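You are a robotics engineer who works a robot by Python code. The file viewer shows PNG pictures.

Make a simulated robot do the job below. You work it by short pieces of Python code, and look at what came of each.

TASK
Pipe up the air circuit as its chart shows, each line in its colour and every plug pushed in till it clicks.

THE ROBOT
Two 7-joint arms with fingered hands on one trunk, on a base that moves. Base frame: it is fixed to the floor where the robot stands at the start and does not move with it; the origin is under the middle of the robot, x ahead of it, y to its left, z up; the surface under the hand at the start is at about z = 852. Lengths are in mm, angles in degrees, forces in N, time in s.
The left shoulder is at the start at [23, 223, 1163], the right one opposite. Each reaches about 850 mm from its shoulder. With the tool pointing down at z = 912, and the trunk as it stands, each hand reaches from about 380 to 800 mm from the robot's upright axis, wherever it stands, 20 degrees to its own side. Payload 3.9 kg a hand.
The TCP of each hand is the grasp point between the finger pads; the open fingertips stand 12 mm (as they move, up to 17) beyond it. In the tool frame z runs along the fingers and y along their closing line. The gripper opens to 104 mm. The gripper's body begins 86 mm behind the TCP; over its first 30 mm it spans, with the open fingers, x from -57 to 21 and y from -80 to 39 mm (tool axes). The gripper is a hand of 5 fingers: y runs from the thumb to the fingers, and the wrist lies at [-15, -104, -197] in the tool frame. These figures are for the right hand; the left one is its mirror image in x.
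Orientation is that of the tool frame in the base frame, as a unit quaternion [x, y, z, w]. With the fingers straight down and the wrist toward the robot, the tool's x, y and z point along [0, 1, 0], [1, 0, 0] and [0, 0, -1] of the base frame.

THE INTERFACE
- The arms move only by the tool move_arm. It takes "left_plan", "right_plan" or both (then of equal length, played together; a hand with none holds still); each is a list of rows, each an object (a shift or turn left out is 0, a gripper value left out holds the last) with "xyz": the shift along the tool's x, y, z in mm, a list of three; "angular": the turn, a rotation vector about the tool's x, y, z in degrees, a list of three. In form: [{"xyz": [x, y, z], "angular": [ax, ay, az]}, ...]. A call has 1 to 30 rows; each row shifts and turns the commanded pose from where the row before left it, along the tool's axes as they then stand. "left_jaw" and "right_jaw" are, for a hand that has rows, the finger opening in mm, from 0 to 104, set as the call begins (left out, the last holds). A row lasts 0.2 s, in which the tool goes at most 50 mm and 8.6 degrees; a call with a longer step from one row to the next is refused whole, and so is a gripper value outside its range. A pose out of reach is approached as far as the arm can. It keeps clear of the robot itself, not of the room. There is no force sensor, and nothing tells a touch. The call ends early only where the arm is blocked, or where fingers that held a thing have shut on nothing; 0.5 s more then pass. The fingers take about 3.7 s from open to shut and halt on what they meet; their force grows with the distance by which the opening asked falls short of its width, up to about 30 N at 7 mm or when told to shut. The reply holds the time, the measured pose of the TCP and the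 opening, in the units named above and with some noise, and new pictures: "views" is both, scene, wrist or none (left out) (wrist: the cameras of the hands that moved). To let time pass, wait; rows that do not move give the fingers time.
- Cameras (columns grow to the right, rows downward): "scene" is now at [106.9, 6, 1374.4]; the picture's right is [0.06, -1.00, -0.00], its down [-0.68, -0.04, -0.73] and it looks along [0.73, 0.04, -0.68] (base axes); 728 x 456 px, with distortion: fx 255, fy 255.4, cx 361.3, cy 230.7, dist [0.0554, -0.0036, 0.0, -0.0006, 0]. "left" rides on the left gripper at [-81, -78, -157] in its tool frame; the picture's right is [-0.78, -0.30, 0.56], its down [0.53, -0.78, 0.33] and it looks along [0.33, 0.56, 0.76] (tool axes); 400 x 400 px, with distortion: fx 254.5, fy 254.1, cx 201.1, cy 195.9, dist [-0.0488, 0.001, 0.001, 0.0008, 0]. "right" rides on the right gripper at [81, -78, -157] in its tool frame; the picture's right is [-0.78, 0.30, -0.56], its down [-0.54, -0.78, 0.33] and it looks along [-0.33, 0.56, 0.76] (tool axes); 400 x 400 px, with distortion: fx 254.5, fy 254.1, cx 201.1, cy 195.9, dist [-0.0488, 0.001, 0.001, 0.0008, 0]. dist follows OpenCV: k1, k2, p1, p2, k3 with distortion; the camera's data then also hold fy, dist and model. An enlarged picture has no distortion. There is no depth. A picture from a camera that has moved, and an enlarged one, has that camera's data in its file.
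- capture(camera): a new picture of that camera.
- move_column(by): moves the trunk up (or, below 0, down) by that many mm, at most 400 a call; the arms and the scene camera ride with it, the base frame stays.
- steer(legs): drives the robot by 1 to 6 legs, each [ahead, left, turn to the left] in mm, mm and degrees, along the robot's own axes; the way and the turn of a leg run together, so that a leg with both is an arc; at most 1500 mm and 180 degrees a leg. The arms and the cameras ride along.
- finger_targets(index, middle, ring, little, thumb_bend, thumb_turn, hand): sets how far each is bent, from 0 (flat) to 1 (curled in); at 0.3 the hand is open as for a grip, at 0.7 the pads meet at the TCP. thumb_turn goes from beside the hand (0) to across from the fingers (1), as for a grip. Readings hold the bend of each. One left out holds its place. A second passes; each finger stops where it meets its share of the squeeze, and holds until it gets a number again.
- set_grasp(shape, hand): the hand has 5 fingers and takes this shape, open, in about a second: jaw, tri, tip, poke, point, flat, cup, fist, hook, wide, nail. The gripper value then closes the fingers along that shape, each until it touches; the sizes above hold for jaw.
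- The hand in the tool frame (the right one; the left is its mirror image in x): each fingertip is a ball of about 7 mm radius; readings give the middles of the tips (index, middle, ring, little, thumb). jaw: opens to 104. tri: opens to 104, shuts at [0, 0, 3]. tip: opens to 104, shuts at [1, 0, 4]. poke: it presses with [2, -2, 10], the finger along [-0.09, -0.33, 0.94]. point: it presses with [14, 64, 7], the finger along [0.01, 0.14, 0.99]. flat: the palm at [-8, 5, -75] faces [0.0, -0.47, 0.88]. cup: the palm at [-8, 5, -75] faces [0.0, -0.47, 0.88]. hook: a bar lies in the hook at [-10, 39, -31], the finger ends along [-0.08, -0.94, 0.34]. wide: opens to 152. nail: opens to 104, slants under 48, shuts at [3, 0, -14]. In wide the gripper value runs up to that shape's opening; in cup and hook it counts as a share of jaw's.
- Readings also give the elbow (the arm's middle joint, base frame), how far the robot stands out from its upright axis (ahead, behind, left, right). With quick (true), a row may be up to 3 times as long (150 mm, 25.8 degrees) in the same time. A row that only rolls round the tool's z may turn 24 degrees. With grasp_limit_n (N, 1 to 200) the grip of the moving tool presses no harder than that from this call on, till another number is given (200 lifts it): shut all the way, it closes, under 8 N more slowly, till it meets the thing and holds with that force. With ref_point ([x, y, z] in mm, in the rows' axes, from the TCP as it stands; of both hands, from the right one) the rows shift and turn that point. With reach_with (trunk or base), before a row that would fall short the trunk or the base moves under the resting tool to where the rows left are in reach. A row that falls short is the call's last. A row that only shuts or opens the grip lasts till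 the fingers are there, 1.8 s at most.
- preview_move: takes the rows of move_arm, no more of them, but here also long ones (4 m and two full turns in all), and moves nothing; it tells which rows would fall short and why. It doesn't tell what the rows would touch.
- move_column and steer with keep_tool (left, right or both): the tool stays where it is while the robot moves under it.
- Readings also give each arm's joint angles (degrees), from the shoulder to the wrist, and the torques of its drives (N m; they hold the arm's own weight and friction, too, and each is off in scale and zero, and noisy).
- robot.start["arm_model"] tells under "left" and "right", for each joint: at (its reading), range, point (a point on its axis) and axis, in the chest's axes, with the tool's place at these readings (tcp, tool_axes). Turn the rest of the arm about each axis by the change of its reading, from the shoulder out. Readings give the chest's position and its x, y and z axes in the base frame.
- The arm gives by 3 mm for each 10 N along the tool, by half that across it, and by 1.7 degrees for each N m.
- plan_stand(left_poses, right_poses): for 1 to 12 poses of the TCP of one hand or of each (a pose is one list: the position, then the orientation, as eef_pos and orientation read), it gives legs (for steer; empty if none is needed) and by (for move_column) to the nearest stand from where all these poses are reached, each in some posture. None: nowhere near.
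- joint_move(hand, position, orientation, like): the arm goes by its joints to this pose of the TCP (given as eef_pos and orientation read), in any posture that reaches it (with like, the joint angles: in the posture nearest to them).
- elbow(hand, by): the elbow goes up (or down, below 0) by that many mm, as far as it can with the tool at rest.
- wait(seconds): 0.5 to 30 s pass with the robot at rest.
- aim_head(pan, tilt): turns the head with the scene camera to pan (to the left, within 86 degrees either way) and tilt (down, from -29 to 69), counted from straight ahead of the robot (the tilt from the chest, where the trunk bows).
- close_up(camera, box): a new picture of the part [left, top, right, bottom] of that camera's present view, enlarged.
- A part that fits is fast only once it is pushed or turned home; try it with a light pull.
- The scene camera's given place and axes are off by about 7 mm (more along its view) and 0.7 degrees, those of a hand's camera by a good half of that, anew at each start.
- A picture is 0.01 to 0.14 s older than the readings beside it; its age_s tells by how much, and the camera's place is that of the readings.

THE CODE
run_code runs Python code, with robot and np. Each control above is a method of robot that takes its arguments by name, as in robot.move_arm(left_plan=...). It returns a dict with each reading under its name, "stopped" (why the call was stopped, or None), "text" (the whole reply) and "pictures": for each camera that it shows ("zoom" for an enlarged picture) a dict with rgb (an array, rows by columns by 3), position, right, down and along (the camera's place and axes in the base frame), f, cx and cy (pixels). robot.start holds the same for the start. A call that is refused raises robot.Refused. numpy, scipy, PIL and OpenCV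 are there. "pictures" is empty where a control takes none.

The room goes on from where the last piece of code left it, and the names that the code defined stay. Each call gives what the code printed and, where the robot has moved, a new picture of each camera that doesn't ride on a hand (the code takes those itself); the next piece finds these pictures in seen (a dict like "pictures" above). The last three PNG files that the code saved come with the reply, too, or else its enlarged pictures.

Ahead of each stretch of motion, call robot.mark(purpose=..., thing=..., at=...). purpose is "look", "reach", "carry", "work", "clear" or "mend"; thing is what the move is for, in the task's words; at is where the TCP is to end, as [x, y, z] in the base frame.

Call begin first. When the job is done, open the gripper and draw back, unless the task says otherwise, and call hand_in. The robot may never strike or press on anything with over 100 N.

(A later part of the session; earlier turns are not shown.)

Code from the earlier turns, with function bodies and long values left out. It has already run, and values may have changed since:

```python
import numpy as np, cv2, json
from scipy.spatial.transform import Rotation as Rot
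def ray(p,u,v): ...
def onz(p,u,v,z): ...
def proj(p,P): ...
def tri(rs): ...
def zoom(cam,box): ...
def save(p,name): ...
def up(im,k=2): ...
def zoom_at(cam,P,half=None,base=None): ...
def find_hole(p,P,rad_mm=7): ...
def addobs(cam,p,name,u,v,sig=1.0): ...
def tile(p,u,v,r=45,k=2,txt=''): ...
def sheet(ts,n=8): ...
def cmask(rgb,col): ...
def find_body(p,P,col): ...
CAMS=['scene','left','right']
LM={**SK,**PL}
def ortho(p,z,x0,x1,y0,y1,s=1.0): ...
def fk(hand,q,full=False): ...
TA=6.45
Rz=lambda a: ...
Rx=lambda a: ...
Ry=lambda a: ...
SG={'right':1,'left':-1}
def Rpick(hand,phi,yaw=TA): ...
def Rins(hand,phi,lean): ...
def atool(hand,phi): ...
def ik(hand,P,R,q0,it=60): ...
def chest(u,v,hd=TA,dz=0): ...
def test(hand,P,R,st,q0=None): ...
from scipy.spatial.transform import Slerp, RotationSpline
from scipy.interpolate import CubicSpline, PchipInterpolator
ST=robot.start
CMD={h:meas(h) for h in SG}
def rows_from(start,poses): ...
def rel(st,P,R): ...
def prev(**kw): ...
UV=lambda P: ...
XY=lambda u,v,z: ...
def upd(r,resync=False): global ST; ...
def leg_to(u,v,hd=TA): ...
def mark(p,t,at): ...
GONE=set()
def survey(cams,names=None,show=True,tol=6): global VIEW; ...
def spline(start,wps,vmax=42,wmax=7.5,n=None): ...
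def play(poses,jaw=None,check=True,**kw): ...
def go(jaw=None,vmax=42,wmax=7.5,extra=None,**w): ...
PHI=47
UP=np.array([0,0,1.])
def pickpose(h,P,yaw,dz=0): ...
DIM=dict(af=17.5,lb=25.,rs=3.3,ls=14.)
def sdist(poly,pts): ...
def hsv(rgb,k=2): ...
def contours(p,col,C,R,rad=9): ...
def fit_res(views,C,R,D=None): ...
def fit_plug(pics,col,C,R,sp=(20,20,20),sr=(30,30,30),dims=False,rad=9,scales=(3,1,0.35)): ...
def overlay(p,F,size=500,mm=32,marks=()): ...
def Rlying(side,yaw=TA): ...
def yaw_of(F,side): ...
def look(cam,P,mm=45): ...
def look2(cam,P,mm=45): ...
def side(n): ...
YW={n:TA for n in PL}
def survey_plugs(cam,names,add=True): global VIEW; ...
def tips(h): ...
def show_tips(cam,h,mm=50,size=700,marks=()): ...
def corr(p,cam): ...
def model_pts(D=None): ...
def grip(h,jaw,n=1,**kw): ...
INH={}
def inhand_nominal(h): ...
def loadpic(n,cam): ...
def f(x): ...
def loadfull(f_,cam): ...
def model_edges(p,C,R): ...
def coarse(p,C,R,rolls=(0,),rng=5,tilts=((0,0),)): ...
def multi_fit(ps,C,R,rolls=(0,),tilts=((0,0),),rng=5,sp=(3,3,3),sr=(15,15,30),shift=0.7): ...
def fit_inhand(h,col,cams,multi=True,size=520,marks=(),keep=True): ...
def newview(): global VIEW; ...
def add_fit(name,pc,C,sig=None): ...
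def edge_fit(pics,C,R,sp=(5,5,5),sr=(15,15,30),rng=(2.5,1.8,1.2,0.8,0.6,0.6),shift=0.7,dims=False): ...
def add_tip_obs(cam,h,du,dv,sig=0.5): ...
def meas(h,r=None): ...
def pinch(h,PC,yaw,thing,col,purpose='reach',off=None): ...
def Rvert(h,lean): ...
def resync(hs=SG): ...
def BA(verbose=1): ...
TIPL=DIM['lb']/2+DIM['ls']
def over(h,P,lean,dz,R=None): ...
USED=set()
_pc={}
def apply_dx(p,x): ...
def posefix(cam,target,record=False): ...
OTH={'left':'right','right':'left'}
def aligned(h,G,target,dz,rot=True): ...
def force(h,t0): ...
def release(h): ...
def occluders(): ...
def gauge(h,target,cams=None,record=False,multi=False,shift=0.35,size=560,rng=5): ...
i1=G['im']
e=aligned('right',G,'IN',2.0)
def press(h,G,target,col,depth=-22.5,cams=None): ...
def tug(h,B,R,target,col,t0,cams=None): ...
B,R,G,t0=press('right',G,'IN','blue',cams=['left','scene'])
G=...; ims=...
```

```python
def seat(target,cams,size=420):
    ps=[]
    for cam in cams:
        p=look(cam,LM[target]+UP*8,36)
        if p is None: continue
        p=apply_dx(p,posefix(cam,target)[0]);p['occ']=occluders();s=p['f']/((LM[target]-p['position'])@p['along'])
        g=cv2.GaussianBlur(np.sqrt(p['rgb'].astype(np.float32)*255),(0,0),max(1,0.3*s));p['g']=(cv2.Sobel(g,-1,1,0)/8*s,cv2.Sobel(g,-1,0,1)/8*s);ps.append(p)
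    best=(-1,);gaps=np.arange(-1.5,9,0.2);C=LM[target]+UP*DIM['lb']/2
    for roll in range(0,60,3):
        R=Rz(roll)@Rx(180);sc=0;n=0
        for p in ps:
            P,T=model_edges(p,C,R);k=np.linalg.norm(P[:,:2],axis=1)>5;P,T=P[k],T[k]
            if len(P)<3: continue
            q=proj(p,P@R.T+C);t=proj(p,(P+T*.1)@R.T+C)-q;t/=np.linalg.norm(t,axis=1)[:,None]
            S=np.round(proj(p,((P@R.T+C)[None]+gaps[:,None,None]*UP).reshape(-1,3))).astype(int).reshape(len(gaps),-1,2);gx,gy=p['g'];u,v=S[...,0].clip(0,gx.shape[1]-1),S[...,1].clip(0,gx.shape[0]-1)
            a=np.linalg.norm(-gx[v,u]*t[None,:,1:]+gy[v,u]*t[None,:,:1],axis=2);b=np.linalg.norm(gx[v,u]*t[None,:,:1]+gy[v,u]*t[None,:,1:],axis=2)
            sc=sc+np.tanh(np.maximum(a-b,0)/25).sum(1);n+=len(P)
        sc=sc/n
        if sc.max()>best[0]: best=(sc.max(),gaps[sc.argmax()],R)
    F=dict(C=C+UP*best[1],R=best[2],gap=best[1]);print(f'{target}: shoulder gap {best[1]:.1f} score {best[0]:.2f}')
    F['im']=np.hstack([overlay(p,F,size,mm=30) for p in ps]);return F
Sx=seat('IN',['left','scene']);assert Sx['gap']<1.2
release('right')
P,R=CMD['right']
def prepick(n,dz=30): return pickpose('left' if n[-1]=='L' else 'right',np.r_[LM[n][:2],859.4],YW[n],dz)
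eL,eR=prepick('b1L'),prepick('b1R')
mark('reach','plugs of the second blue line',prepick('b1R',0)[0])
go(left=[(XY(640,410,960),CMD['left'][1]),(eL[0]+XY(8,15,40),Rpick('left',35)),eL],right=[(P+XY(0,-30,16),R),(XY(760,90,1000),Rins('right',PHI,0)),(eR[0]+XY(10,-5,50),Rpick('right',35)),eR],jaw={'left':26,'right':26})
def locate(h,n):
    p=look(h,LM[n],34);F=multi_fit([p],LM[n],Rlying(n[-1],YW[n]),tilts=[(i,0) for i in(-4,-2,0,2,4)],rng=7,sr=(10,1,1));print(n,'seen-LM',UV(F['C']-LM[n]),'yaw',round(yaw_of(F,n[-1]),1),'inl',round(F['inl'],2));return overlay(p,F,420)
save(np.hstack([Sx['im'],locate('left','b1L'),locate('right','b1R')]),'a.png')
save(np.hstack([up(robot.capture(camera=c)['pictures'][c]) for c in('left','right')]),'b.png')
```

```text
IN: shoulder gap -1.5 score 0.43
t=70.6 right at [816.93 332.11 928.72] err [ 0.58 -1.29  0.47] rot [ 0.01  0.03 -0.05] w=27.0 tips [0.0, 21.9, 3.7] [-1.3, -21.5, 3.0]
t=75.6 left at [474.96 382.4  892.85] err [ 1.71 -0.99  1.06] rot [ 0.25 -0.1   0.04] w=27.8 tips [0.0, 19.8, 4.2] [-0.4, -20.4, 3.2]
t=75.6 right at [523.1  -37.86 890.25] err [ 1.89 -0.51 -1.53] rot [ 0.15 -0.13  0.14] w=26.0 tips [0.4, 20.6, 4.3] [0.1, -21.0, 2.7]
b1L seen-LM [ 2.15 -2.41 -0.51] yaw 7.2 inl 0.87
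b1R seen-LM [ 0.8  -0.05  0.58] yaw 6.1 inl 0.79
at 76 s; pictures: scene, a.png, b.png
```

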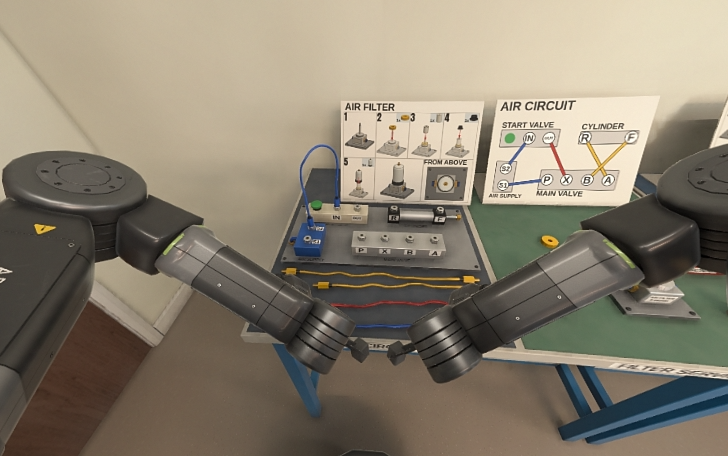

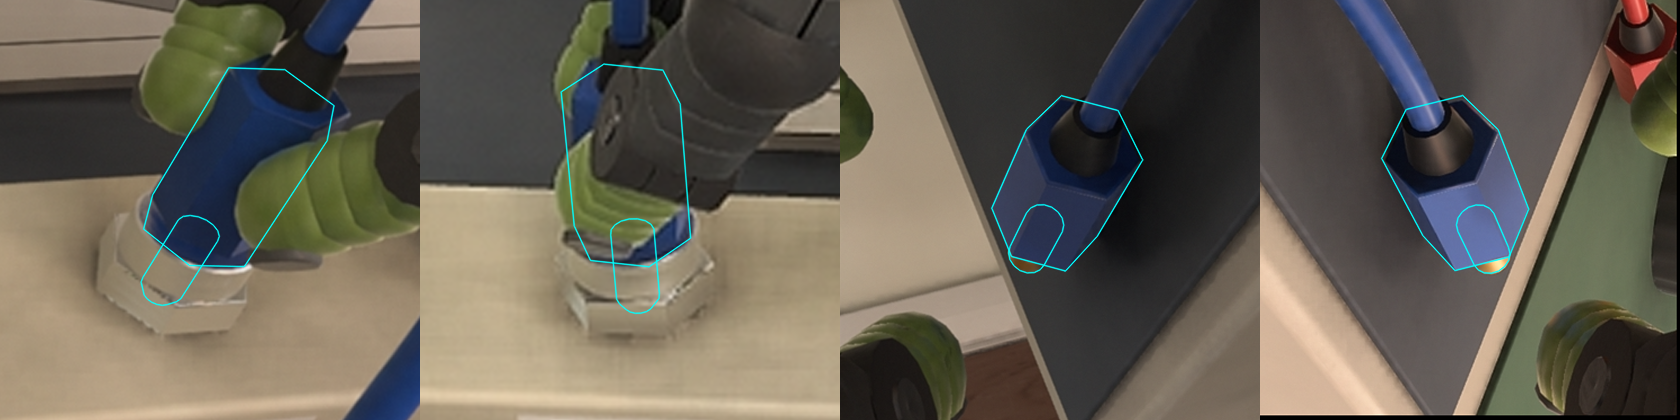

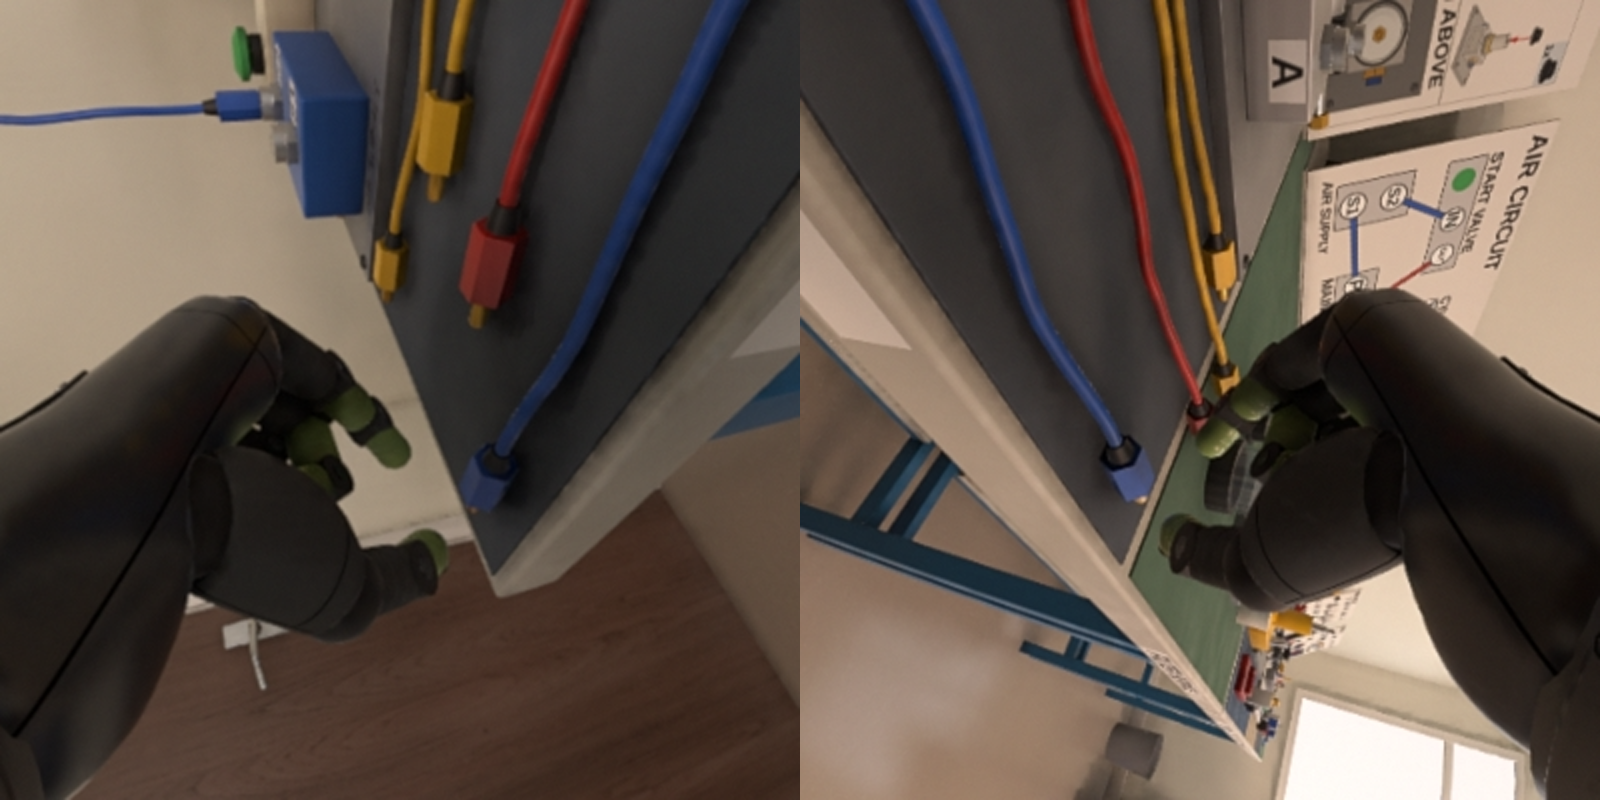

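```python
s1,s2=seat('S2',['scene']),seat('IN',['scene'])
def locate(h,n):
    p=look(h,LM[n],34);F=multi_fit([p],LM[n],Rlying(n[-1],YW[n]),tilts=[(i,0) for i in(-4,-2,0,2,4)],rng=7,sr=(10,1,1))
    err=meas(h)[0]-CMD[h][0];d=F['C']-p['position'];d/=np.linalg.norm(d);a=F['R'][:,2]
    C=F['C']-err;C=C+d*((LM[n]-C)@a)/(d@a)*0.7
    print(n,'corr',UV(C-LM[n]),'yaw',round(yaw_of(F,n[-1]),1),'inl',round(F['inl'],2));return C,yaw_of(F,n[-1]),overlay(p,F,420)
def pinch2(T,thing,col):
    tg={h:pickpose(h,np.r_[C[:2],858.1]+XY(0.4,0,0),y) for h,(C,y) in T.items()}
    mark('reach',thing,list(tg.values())[-1][0])
    go(**{h:[v] for h,v in tg.items()},vmax=14)
    play({h:[CMD[h]] for h in tg},{h:0 for h in tg},check=False,grasp_limit_n=5)
    mark('carry',thing,list(tg.values())[-1][0]+8*UP)
    go(**{h:[(v[0]+8*UP,v[1])] for h,v in tg.items()},vmax=8)
    ims=[]
    for h in tg:
        INH.pop(h,None);ims.append(fit_inhand(h,col,[h],size=420)['im'])
    return ims
T={h:locate(h,n)[:2] for h,n in(('left','b1L'),('right','b1R'))}
ims=pinch2(T,'plugs of the second blue line','b');GONE|={'b1L','b1R'}
save(np.hstack([s1['im'],s2['im']]+ims),'a.png')
```

```text
scene fix [-0.72  0.22  0.6   0.03  0.01  0.01] {'S1': 0.05, 'OUT': 0.04, 'P': 0.18, 'X': 0.7, 'B': 0.16, 'A': 0.12, 'R': 0.03, 'F': 0.02}
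S2: shoulder gap 0.1 score 0.64
IN: shoulder gap -1.5 score 0.52
b1L corr [ 0.96 -0.34 -1.98] yaw 7.2 inl 0.88
b1R corr [-0.8   0.19  1.9 ] yaw 6.1 inl 0.77
t=77.1 left at [476.3  383.11 861.37] err [ 1.64 -0.1   0.88] rot [ 0.24 -0.15 -0.25] w=27.8 tips [0.0, 19.8, 4.2] [-0.4, -20.4, 3.2]
t=77.1 right at [522.22 -37.53 861.98] err [ 1.41 -0.32  1.49] rot [-0.07 -0.43 -0.13] w=25.9 tips [0.4, 20.6, 4.3] [0.1, -21.0, 2.7]
t=79.0 left at [476.62 382.94 861.72] err [ 1.96 -0.27  1.23] rot [ 0.28 -0.18 -0.25] w=2.0 tips [-1.9, 4.4, 3.9] [0.7, -20.7, 2.9]
t=79.0 right at [524.16 -37.32 863.11] err [ 3.35 -0.11  2.62] rot [-0.11 -0.56 -0.04] w=5.4 tips [0.5, 9.7, 5.6] [0.4, -16.9, 3.3]
t=80.2 left at [473.69 382.35 867.84] err [-0.97 -0.86 -0.65] rot [0.09 0.02 0.22] w=3.3 tips [-2.0, 4.5, 3.4] [-0.7, -21.6, 4.4]
t=80.2 right at [520.32 -37.51 868.54] err [-0.49 -0.31  0.05] rot [ 0.15  0.   -0.11] w=4.3 tips [1.1, 6.2, 4.6] [-0.2, -20.2, 3.2]
left ['left'] c [-0.79 -6.86  2.72] phi 47.3 skew 1.7 inl 0.89 95 shift [] 
   tips in plug frame [-4.69 10.43  0.01] [  3.41 -14.42   0.86] stem tip [464.16 408.39 865.33] axis [-0.099, 0.995, -0.003]
right ['right'] c [-1.02 -6.73  3.41] phi 44.8 skew 0.8 inl 0.91 80 shift [] 
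   tips in plug frame [ 5.94 11.73 -0.49] [ -3.44 -13.02  -0.92] stem tip [517.   -66.79 867.88] axis [0.119, -0.992, 0.036]
at 80 s; pictures: scene, a.png
```

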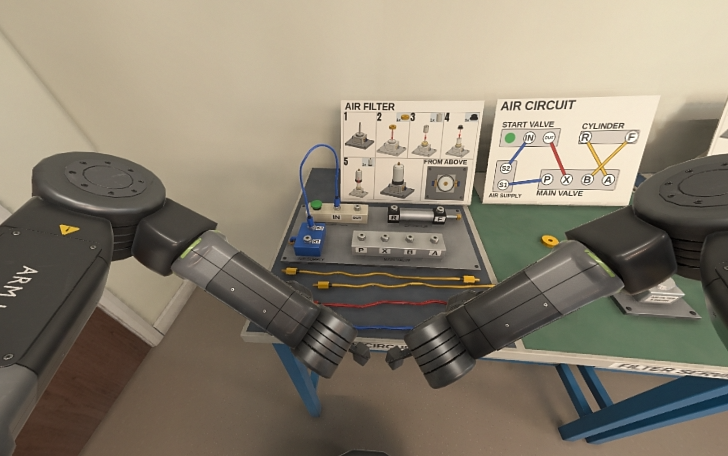

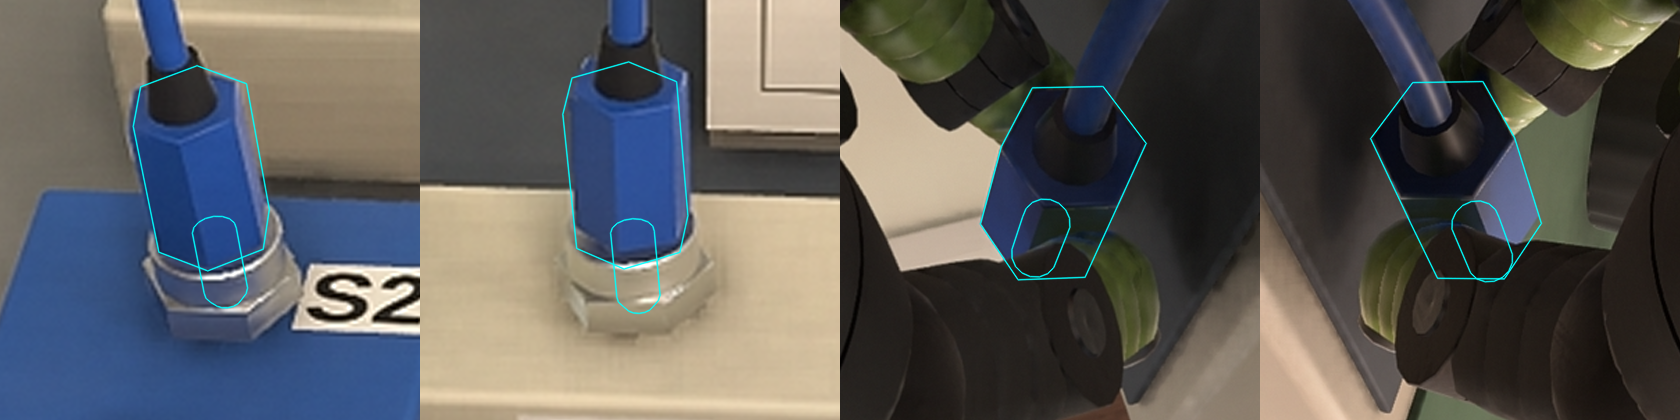

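```python
def firm(col,hs=('left','right')):
    play({h:[(CMD[h][0]+UP*k,CMD[h][1]) for k in(1,3,6,9)] for h in hs},{h:0 for h in hs},grasp_limit_n=12)
    return [fit_inhand(h,col,[h],size=420)['im'] for h in hs]
mark('carry','second blue line',CMD['right'][0]+9*UP)
ims=firm('b');print(ST['left_bend'],ST['right_bend'])
br=lambda im:(255*(im/255.)**0.6).astype(np.uint8)
save(br(np.hstack(ims+[show_tips(h,h,30,420) for h in('left','right')])),'a.png')
```

```text
t=81.5 left at [475.45 382.14 877.15] err [ 0.79 -1.08 -0.34] rot [0.25 0.01 0.18] w=3.0 tips [-2.0, 4.5, 3.4] [-1.5, -20.1, 3.6]
t=81.5 right at [520.58 -37.82 876.65] err [-0.23 -0.62 -0.84] rot [-0.04  0.01 -0.08] w=5.4 tips [1.6, 8.7, 5.2] [-0.8, -18.4, 2.7]
left ['left'] c [-0.92 -6.37  2.7 ] phi 47.5 skew 2.4 inl 0.89 88 shift [] 
   tips in plug frame [-4.47  9.98  0.24] [  3.13 -13.41  -0.31] stem tip [466.77 408.18 874.55] axis [-0.086, 0.996, -0.004]
right ['right'] c [-0.4  -4.23  2.98] phi 46.9 skew 2.1 inl 0.86 87 shift [] 
   tips in plug frame [ 6.58 11.5   0.74] [ -4.56 -13.42  -0.46] stem tip [520.28 -66.04 874.96] axis [0.142, -0.99, 0.002]
[0.67, 1.0, 1.0, 1.0, 0.62, 1.0] [0.66, 1.0, 1.0, 1.0, 0.63, 1.0]
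at 82 s; pictures: scene, a.png
```

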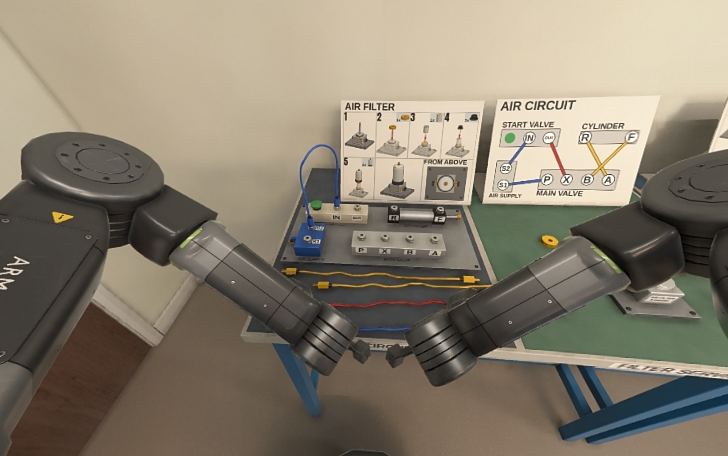

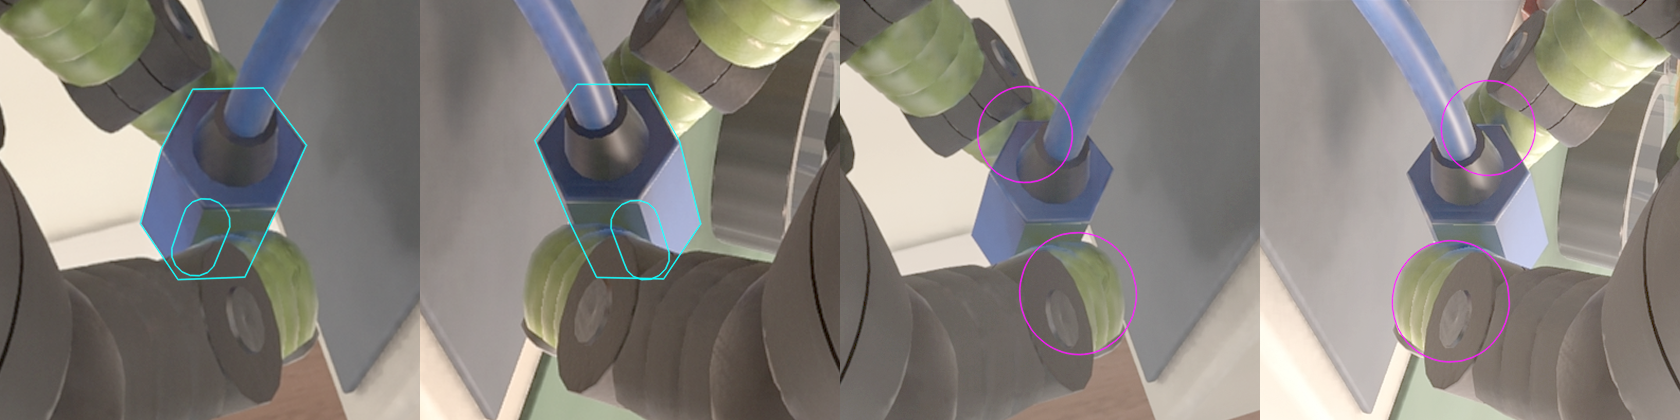

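```python
def path2(W,vmax=32,wmax=7.5,start=None):
    start=start or CMD
    D={h:(np.array([start[h][0]]+[w[0] for w in v]),Rot.from_matrix([start[h][1]]+[w[1] for w in v])) for h,v in W.items()}
    d=np.max([np.maximum(np.linalg.norm(np.diff(P,axis=0),axis=1)/vmax,np.degrees((R[:-1].inv()*R[1:]).magnitude())/wmax) for P,R in D.values()],axis=0)+1e-3
    s=np.r_[0,np.cumsum(d)];N=int(np.ceil(s[-1]))+2
    while True:
        w=np.array([min(1,0.35*(i+1),0.3*(N-i)) for i in range(N)]);t=np.clip(np.cumsum(w)/w.sum()*s[-1],0,s[-1])
        ps={h:list(zip(PchipInterpolator(s,P)(t),Slerp(s,R)(t).as_matrix())) for h,(P,R) in D.items()}
        if all(np.linalg.norm(r['xyz'])<49 and np.linalg.norm(r['angular'])<8.4 for h in ps for r in rows_from(start[h],ps[h])): return ps
        N+=1
def arch(vc,us,zs,yaw=TA):
    W={h:[] for h in SG}
    for al,ch,c,u,z in zip((30,60,90),(405,355,275),vc,us,zs):
        for h in SG:
            yw=TA+(yaw-TA)*(1-al/90);W[h].append((XY(u,c,z)+Rz(yw)@[0,-SG[h]*ch/2,0],Rpick(h,PHI-al,yw)))
    return W
W=arch((118,135,165),(520,555,620),(905,938,965))
eL=over('left',LM['S1'],15,9);eR=over('right',XY(650,85,925),0,0)
W['left']+=[(eL[0]+XY(-18,0,14),eL[1]),eL];W['right']+=[(eR[0]+XY(-4,-8,2),eR[1]),eR]
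mark('carry','blue plug to S1',eL[0])
play(path2(W))
G=gauge('left','S1',record=True,multi=True);save(G['im'],'a.png')
def both(): save(br(np.hstack([up(robot.capture(camera=c)['pictures'][c]) for c in('left','right')])),'b.png')
both()
```

```text
t=85.9 right at [640.74 155.57 952.14] err [-0.09 -0.66 -0.3 ] rot [-0.01 -0.38  0.25] w=3.0 tips [2.5, 6.1, 5.3] [-0.8, -18.4, 2.7]
t=85.9 left at [680.07 380.44 942.99] err [ 0.98 -0.88  1.02] rot [-0.08 -0.03  0.1 ] w=3.1 tips [-2.0, 4.5, 3.4] [-0.4, -20.0, 3.1]
   right fix [ 1.08  1.25 -0.3   0.03 -0.03  0.02] {'S1': 0.01, 'OUT': 0.26, 'X': 0.15, 'R': 0.31, 'F': 0.12}
   scene fix [-0.83  0.28  0.64  0.03  0.01  0.02] {'S1': 0.01, 'OUT': 0.1, 'P': 0.22, 'X': 0.65, 'R': 0.02}
   left fix [ 0.07  1.4  -0.73  0.05 -0.01  0.  ] {'P': 0.17, 'R': 0.22}
left->S1: tip off (u,v,z) [-0.04  0.79 10.5 ] tilt [-0.76 -0.21] inl [0.76, 0.76, 0.77, 0.77] shift [-0.16  0.32 -0.04 -0.11] c [ 0.21 -6.47  1.02]
at 86 s; pictures: scene, a.png, b.png
```

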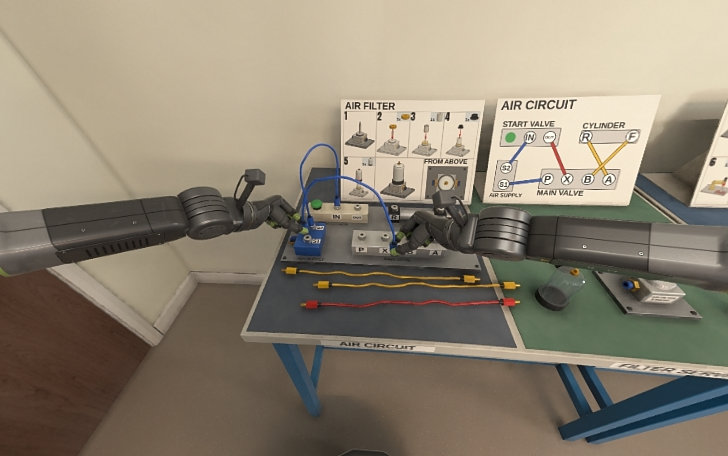

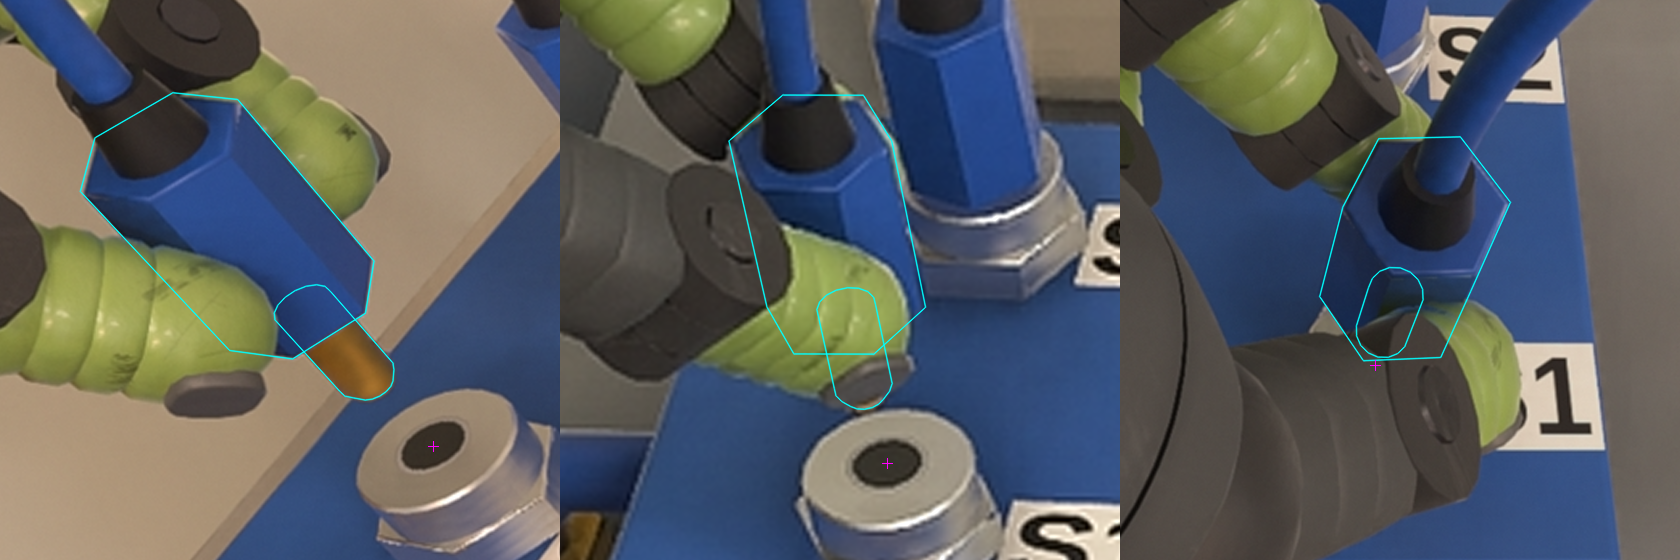

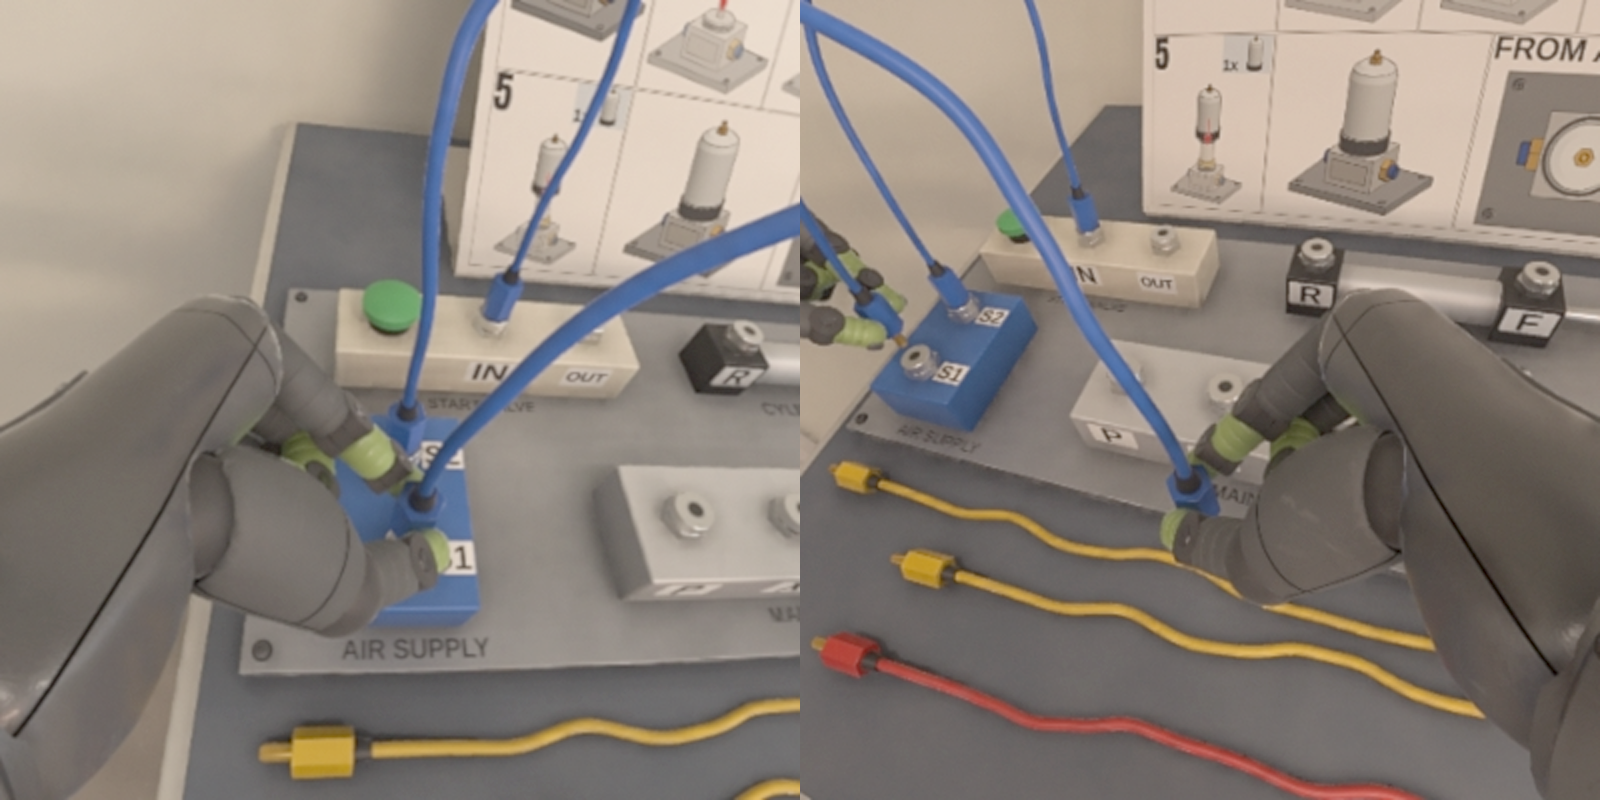

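```python
_me=model_edges;STEM=[True]
def model_edges(p,C,R):
    P,T=_me(p,C,R)
    if not STEM[0] and len(P): k=np.linalg.norm(P[:,:2],axis=1)>5;P,T=P[k],T[k]
    return P,T
def seat(target,cams=CAMS,size=420):
    ps=[];sh=[]
    for cam in cams:
        p=look(cam,LM[target]+UP*10,36)
        if p is None: continue
        x,n=posefix(cam,target);p=apply_dx(p,x);p['occ']=occluders();p['nfix']=n;s=p['f']/((LM[target]-p['position'])@p['along'])
        g=cv2.GaussianBlur(np.sqrt(p['rgb'].astype(np.float32)*255),(0,0),max(1,0.4*s));p['g']=(cv2.Sobel(g,-1,1,0)/8*s,cv2.Sobel(g,-1,0,1)/8*s);ps.append(p)
    ps.sort(key=lambda p:-p['nfix']);STEM[0]=False
    try:
        cand=[];gaps=np.arange(-1,9,0.25)
        for roll in range(0,60,6):
          for tx,ty in [(0,0),(4,0),(-4,0),(0,4),(0,-4)]:
            R=Rx(tx)@Ry(ty)@Rz(roll)@Rx(180);C=LM[target]-R[:,2]*DIM['lb']/2;sc=0;n=0
            for p in ps:
                if not p['nfix']: continue
                P,T=model_edges(p,C,R)
                if len(P)<3: continue
                q=proj(p,P@R.T+C);t=proj(p,(P+T*.1)@R.T+C)-q;t/=np.linalg.norm(t,axis=1)[:,None]
                S=np.round(proj(p,((P@R.T+C)[None]+gaps[:,None,None]*UP).reshape(-1,3))).astype(int).reshape(len(gaps),-1,2);gx,gy=p['g'];u,v=S[...,0].clip(0,gx.shape[1]-1),S[...,1].clip(0,gx.shape[0]-1)
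                a=np.linalg.norm(-gx[v,u]*t[None,:,1:]+gy[v,u]*t[None,:,:1],axis=2);b=np.linalg.norm(gx[v,u]*t[None,:,:1]+gy[v,u]*t[None,:,1:],axis=2)
                sc=sc+np.tanh(np.maximum(a-b,0)/25).sum(1);n+=len(P)
            sc=sc/n;cand.append((sc.max(),C+UP*gaps[sc.argmax()],R))
        cand.sort(key=lambda c:-c[0]);sh=np.array([[0.4 if p['nfix']>1 else 1 if p['nfix'] else 2.5]*2 for p in ps[1:]]).ravel()
        F=max([edge_fit(ps,c[1],c[2],sp=(1,1,3),sr=(4,4,15),shift=sh) for c in cand[:4]],key=lambda f:f['inl'])
    finally: STEM[0]=True
    o=UV(F['C']+F['R'][:,2]*DIM['lb']/2-LM[target]);F['gap']=o[2]
    print(f"{target}: shoulder {o} tilt {np.degrees(UV(F['R'][:,2])[:2])} inl {F['inl']:.2f} shift {F['shift']}")
    F['im']=np.hstack([overlay(p,F,size,mm=30) for p in ps]+[np.zeros((size,size,3),np.uint8)]*(3-len(ps)));return F
ims=[seat('IN')['im']]
def press(h,G,target,col,depth=-22.5):
    B,R=aligned(h,G,target,0);USED.add(target);z0=G['off'][2]
    mark('work',f'{col} plug into {target}',B+UP*-13)
    pre=spline(CMD[h],[(B+UP*min(3,z0-1),R)],n=2) if z0>5 else []
    play({h:pre+[(B+UP*z,R) for z in (0.3,-3,-7,-10)]})
    play({h:[(B+UP*z,R) for z in np.linspace(-10,depth,5)[1:]]},{h:0},grasp_limit_n=16)
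    return B,R,np.array(ST[h+'_joint torques']),seat(target)
def tug(h,B,R,target,col,t0):
    mark('work',f'light pull on the {col} plug in {target}',B+UP*-13)
    play({h:[(B+UP*z,R) for z in (-18,-13,-9.5,-7.7)]})
    print('force change',1000*force(h,t0));return seat(target)
B,R,t0,Sx=press('left',G,'S1','blue');ims.append(Sx['im'])
if Sx['gap']<1:
    Sx=tug('left',B,R,'S1','blue',t0);ims.append(Sx['im'])
save(np.vstack(ims),'a.png')
```

```text
IN: shoulder [ 0.1  -0.28  1.01] tilt [-1.44  2.48] inl 0.88 shift [ 0.19 -0.2   0.43 -0.1 ]
t=87.6 left at [679.   380.26 924.56] err [ 0.12 -0.15  3.  ] rot [-0.02 -0.1  -0.2 ] w=2.4 tips [-1.8, 3.5, 4.8] [-0.6, -20.2, 2.8]
t=88.7 left at [678.99 379.23 920.27] err [ 0.11 -1.19 11.21] rot [-0.39 -0.56 -0.21] w=7.4 tips [-2.2, 4.4, 3.9] [-4.0, -18.4, 3.0]
   scene fix [-0.42  0.24  0.3   0.02  0.    0.02] {'OUT': 0.07, 'P': 0.34, 'X': 0.65, 'R': 0.03, 'F': 0.08}
   left fix [ 0.66  1.19 -0.66  0.04 -0.01  0.02] {'OUT': 0.02, 'P': 0.14, 'R': 0.12}
   right fix [ 0.62  1.22  0.15  0.03 -0.02  0.06] {'OUT': 0.04, 'X': 0.19, 'R': 0.29, 'F': 0.24}
S1: shoulder [ 0.35 -0.68  5.08] tilt [-3.53  0.76] inl 0.81 shift [-0.24  0.39 -0.41  0.03]
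at 89 s; pictures: scene, a.png
```

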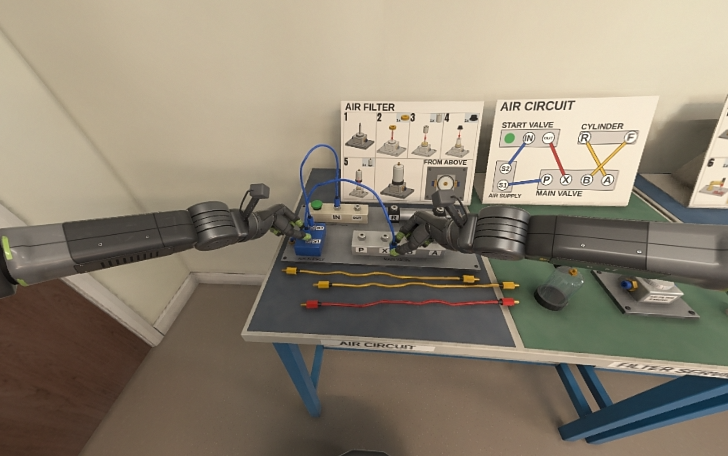

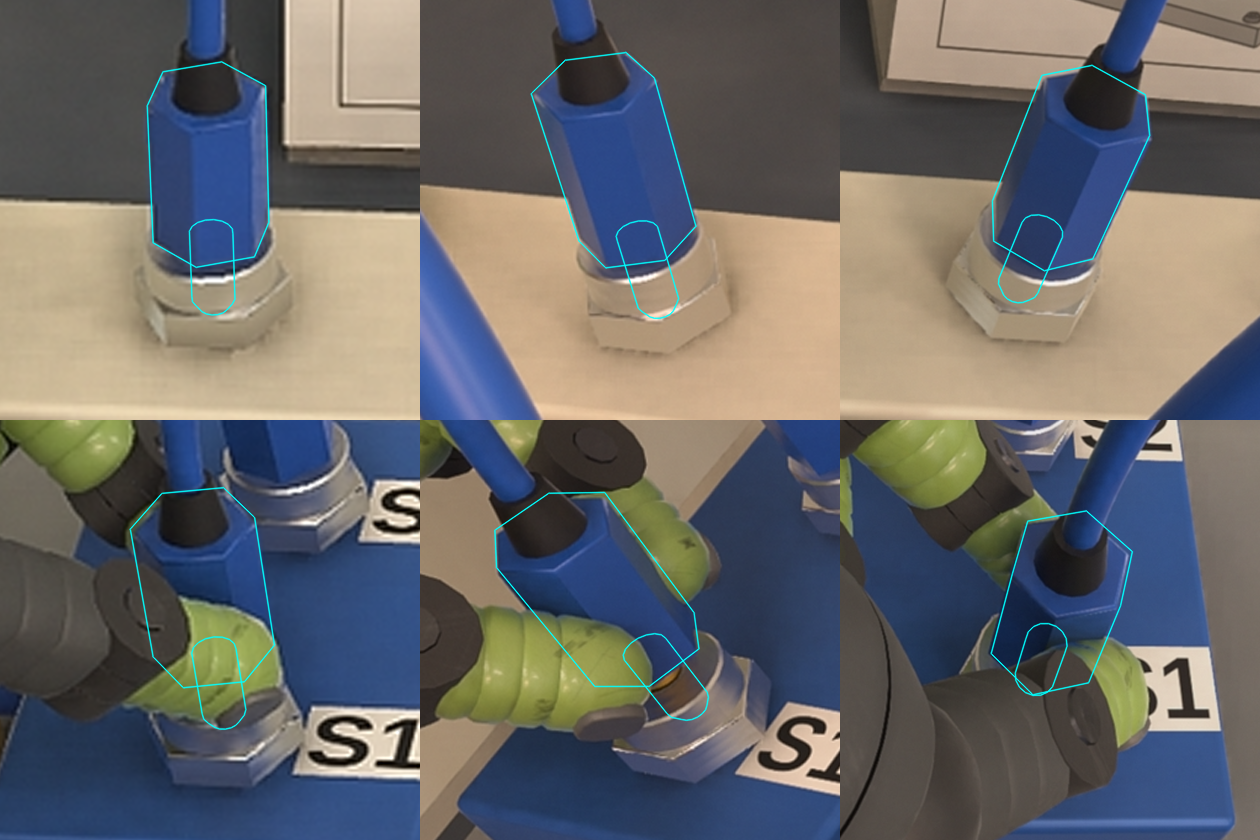

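```python
print(ST['left_joint torques'])
B=B+XY(-2.0,0.5,0)
mark('work','blue plug into S1',B+UP*-13)
play({'left':[(B+XY(1,0,-22),R),(B+UP*-22,R),(B+UP*-23.5,R),(B+UP*-25,R)]},{'left':0},grasp_limit_n=22)
t0=np.array(ST['left_joint torques']);print(t0)
Sx=seat('S1');ims=[Sx['im'],seat('S2',['right','scene'])['im'],seat('IN')['im']]
save(np.vstack(ims),'a.png')
```

```text
[7.37, 1.06, 1.4, -1.36, -0.45, -1.39, -0.35]
t=89.5 left at [677.67 378.52 916.77] err [ 0.83 -2.17 10.21] rot [-0.25 -0.39 -0.23] w=6.0 tips [-1.9, 6.2, 4.3] [-3.1, -16.9, 2.4]
[ 8.48  1.79  2.3  -1.05 -0.39 -1.25 -0.29]
   scene fix [-0.41  0.26  0.24  0.02  0.01  0.03] {'OUT': 0.03, 'P': 0.34, 'X': 0.61, 'R': 0.02, 'F': 0.03}
   left fix [ 0.69  1.95 -0.4   0.04 -0.04  0.02] {'OUT': 0.06, 'P': 0.19, 'R': 0.25}
   right fix [-0.17  1.23 -0.78  0.03  0.04  0.07] {'OUT': 0.05, 'X': 0.17, 'R': 0.31, 'F': 0.29}
S1: shoulder [ 0.25 -0.23  0.82] tilt [-2.99 -0.66] inl 0.79 shift [-0.24  0.38 -0.32 -0.11]
S2: shoulder [-0.28  0.05  0.49] tilt [ 0.31 -1.76] inl 0.79 shift [-0.14  0.21]
IN: shoulder [ 0.12 -0.38  0.94] tilt [-0.78  2.5 ] inl 0.84 shift [-0.15 -0.17  0.09 -0.11]
at 90 s; pictures: scene, a.png
```

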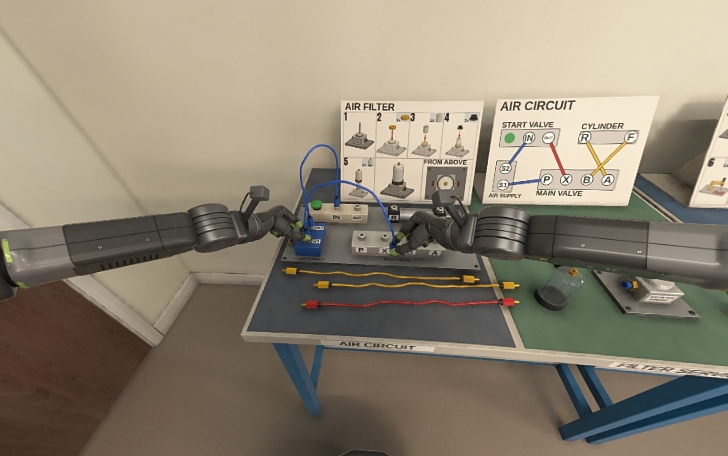

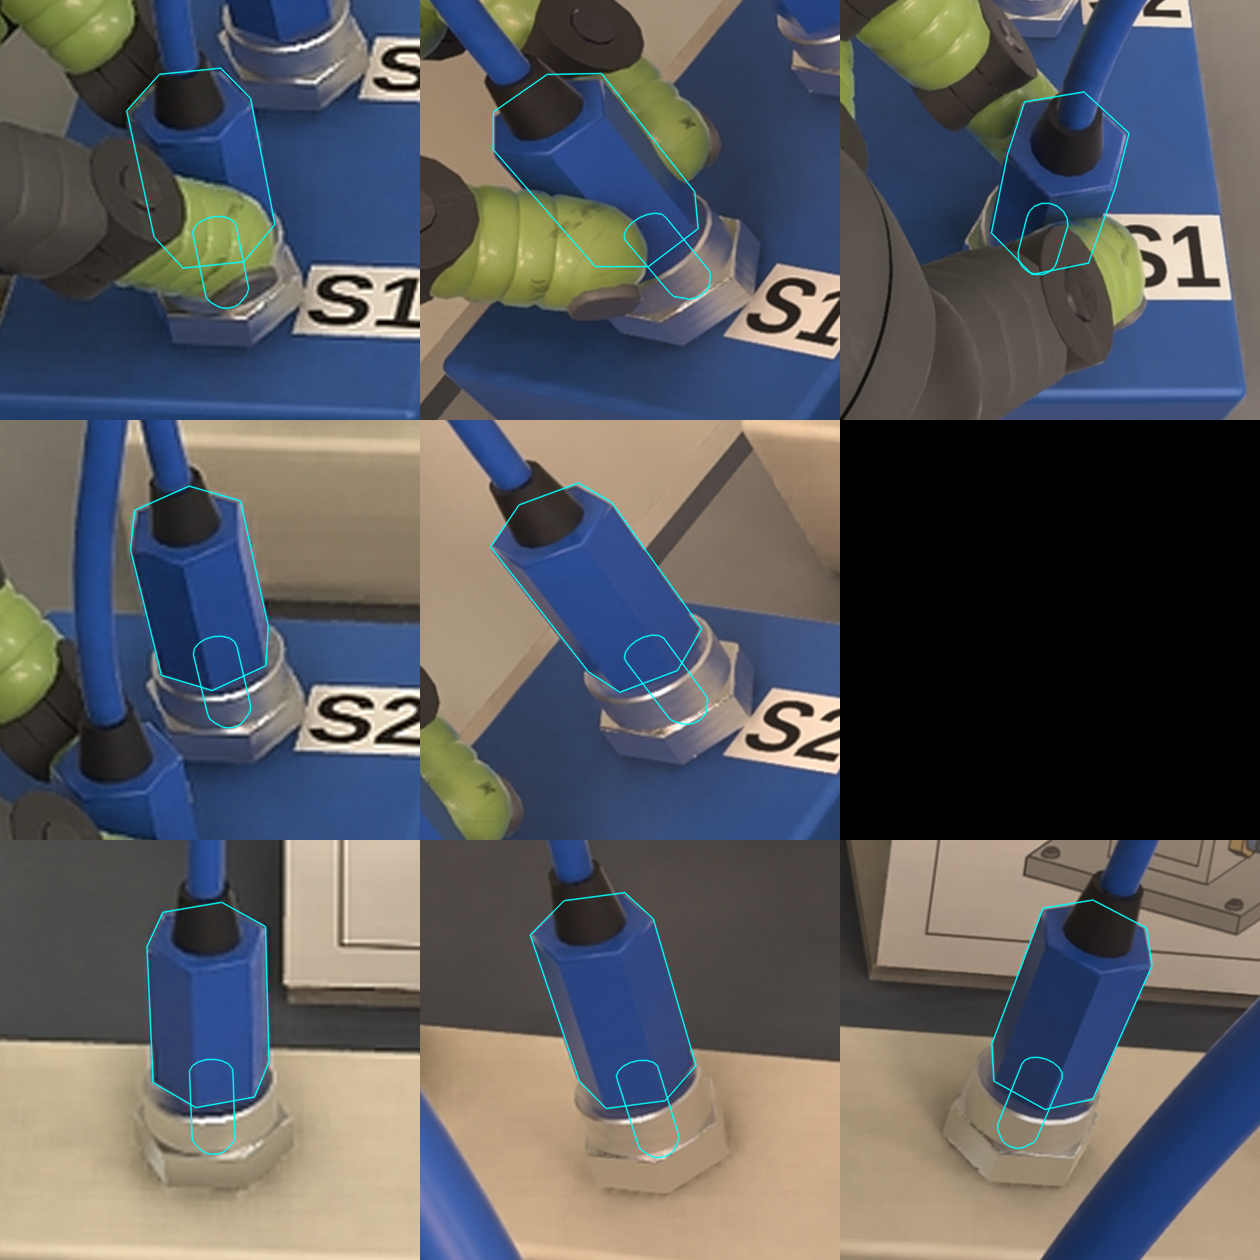

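```python
B=B+XY(-1.0,0,0)
mark('work','blue plug into S1',B+UP*-16)
play({'left':[(B+UP*-26.5,R),(B+UP*-27.5,R)]})
t0=np.array(ST['left_joint torques']);print(t0)
Sx=seat('S1');ims=[Sx['im']]
mark('work','light pull on the blue plug in S1',B+UP*-16)
play({'left':[(B+XY(u,0,z),R) for u,z in ((0.5,-23),(1,-17),(1,-12),(1,-9.5))]})
print('force change',1000*force('left',t0),ST['left_joint torques']);Sx=seat('S1');ims+=[Sx['im']]
save(np.vstack(ims),'a.png')
```

```text
t=90.0 left at [676.91 379.02 916.41] err [ 1.06 -1.56 12.35] rot [-0.36 -0.66 -0.15] w=6.1 tips [-1.9, 6.2, 4.3] [-3.1, -16.9, 2.4]
[ 5.51  2.88 -0.41 -0.84 -0.28 -1.79 -0.45]
   scene fix [-0.45  0.24  0.27  0.02  0.01  0.03] {'OUT': 0.1, 'P': 0.3, 'X': 0.63, 'R': 0.05, 'F': 0.03}
   left fix [ 0.9   1.26 -0.53  0.04 -0.03  0.01] {'OUT': 0.06, 'P': 0.2, 'R': 0.2}
   right fix [-0.25  1.24 -0.68  0.03  0.04  0.07] {'OUT': 0.07, 'X': 0.17, 'R': 0.26, 'F': 0.28}
S1: shoulder [-0.07 -0.43  0.58] tilt [-2.5  -0.59] inl 0.79 shift [-0.27  0.17 -0.44 -0.08]
t=91.2 left at [676.96 377.67 919.62] err [ 0.12 -3.01 -2.44] rot [ 0.07  0.25 -0.17] w=4.8 tips [-1.0, 6.8, 3.3] [1.8, -17.1, 3.1]
force change [ -1.97  -4.95 -24.14] [20.99, 3.76, 12.16, -2.82, -0.88, 0.31, 0.0]
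   scene fix [-0.42  0.16  0.27  0.01  0.    0.03] {'OUT': 0.09, 'P': 0.28, 'X': 0.65, 'R': 0.01, 'F': 0.05}
   left fix [ 0.2   1.45 -0.56  0.03 -0.02  0.01] {'P': 0.18, 'R': 0.26}
   right fix [-0.42  1.4  -0.72  0.05  0.04  0.06] {'OUT': 0.02, 'X': 0.1, 'R': 0.29, 'F': 0.31}
S1: shoulder [-0.06  0.14  0.09] tilt [ 1.64 -2.44] inl 0.72 shift [-0.63  0.27  0.05 -0.49]
at 91 s; pictures: scene, a.png
```

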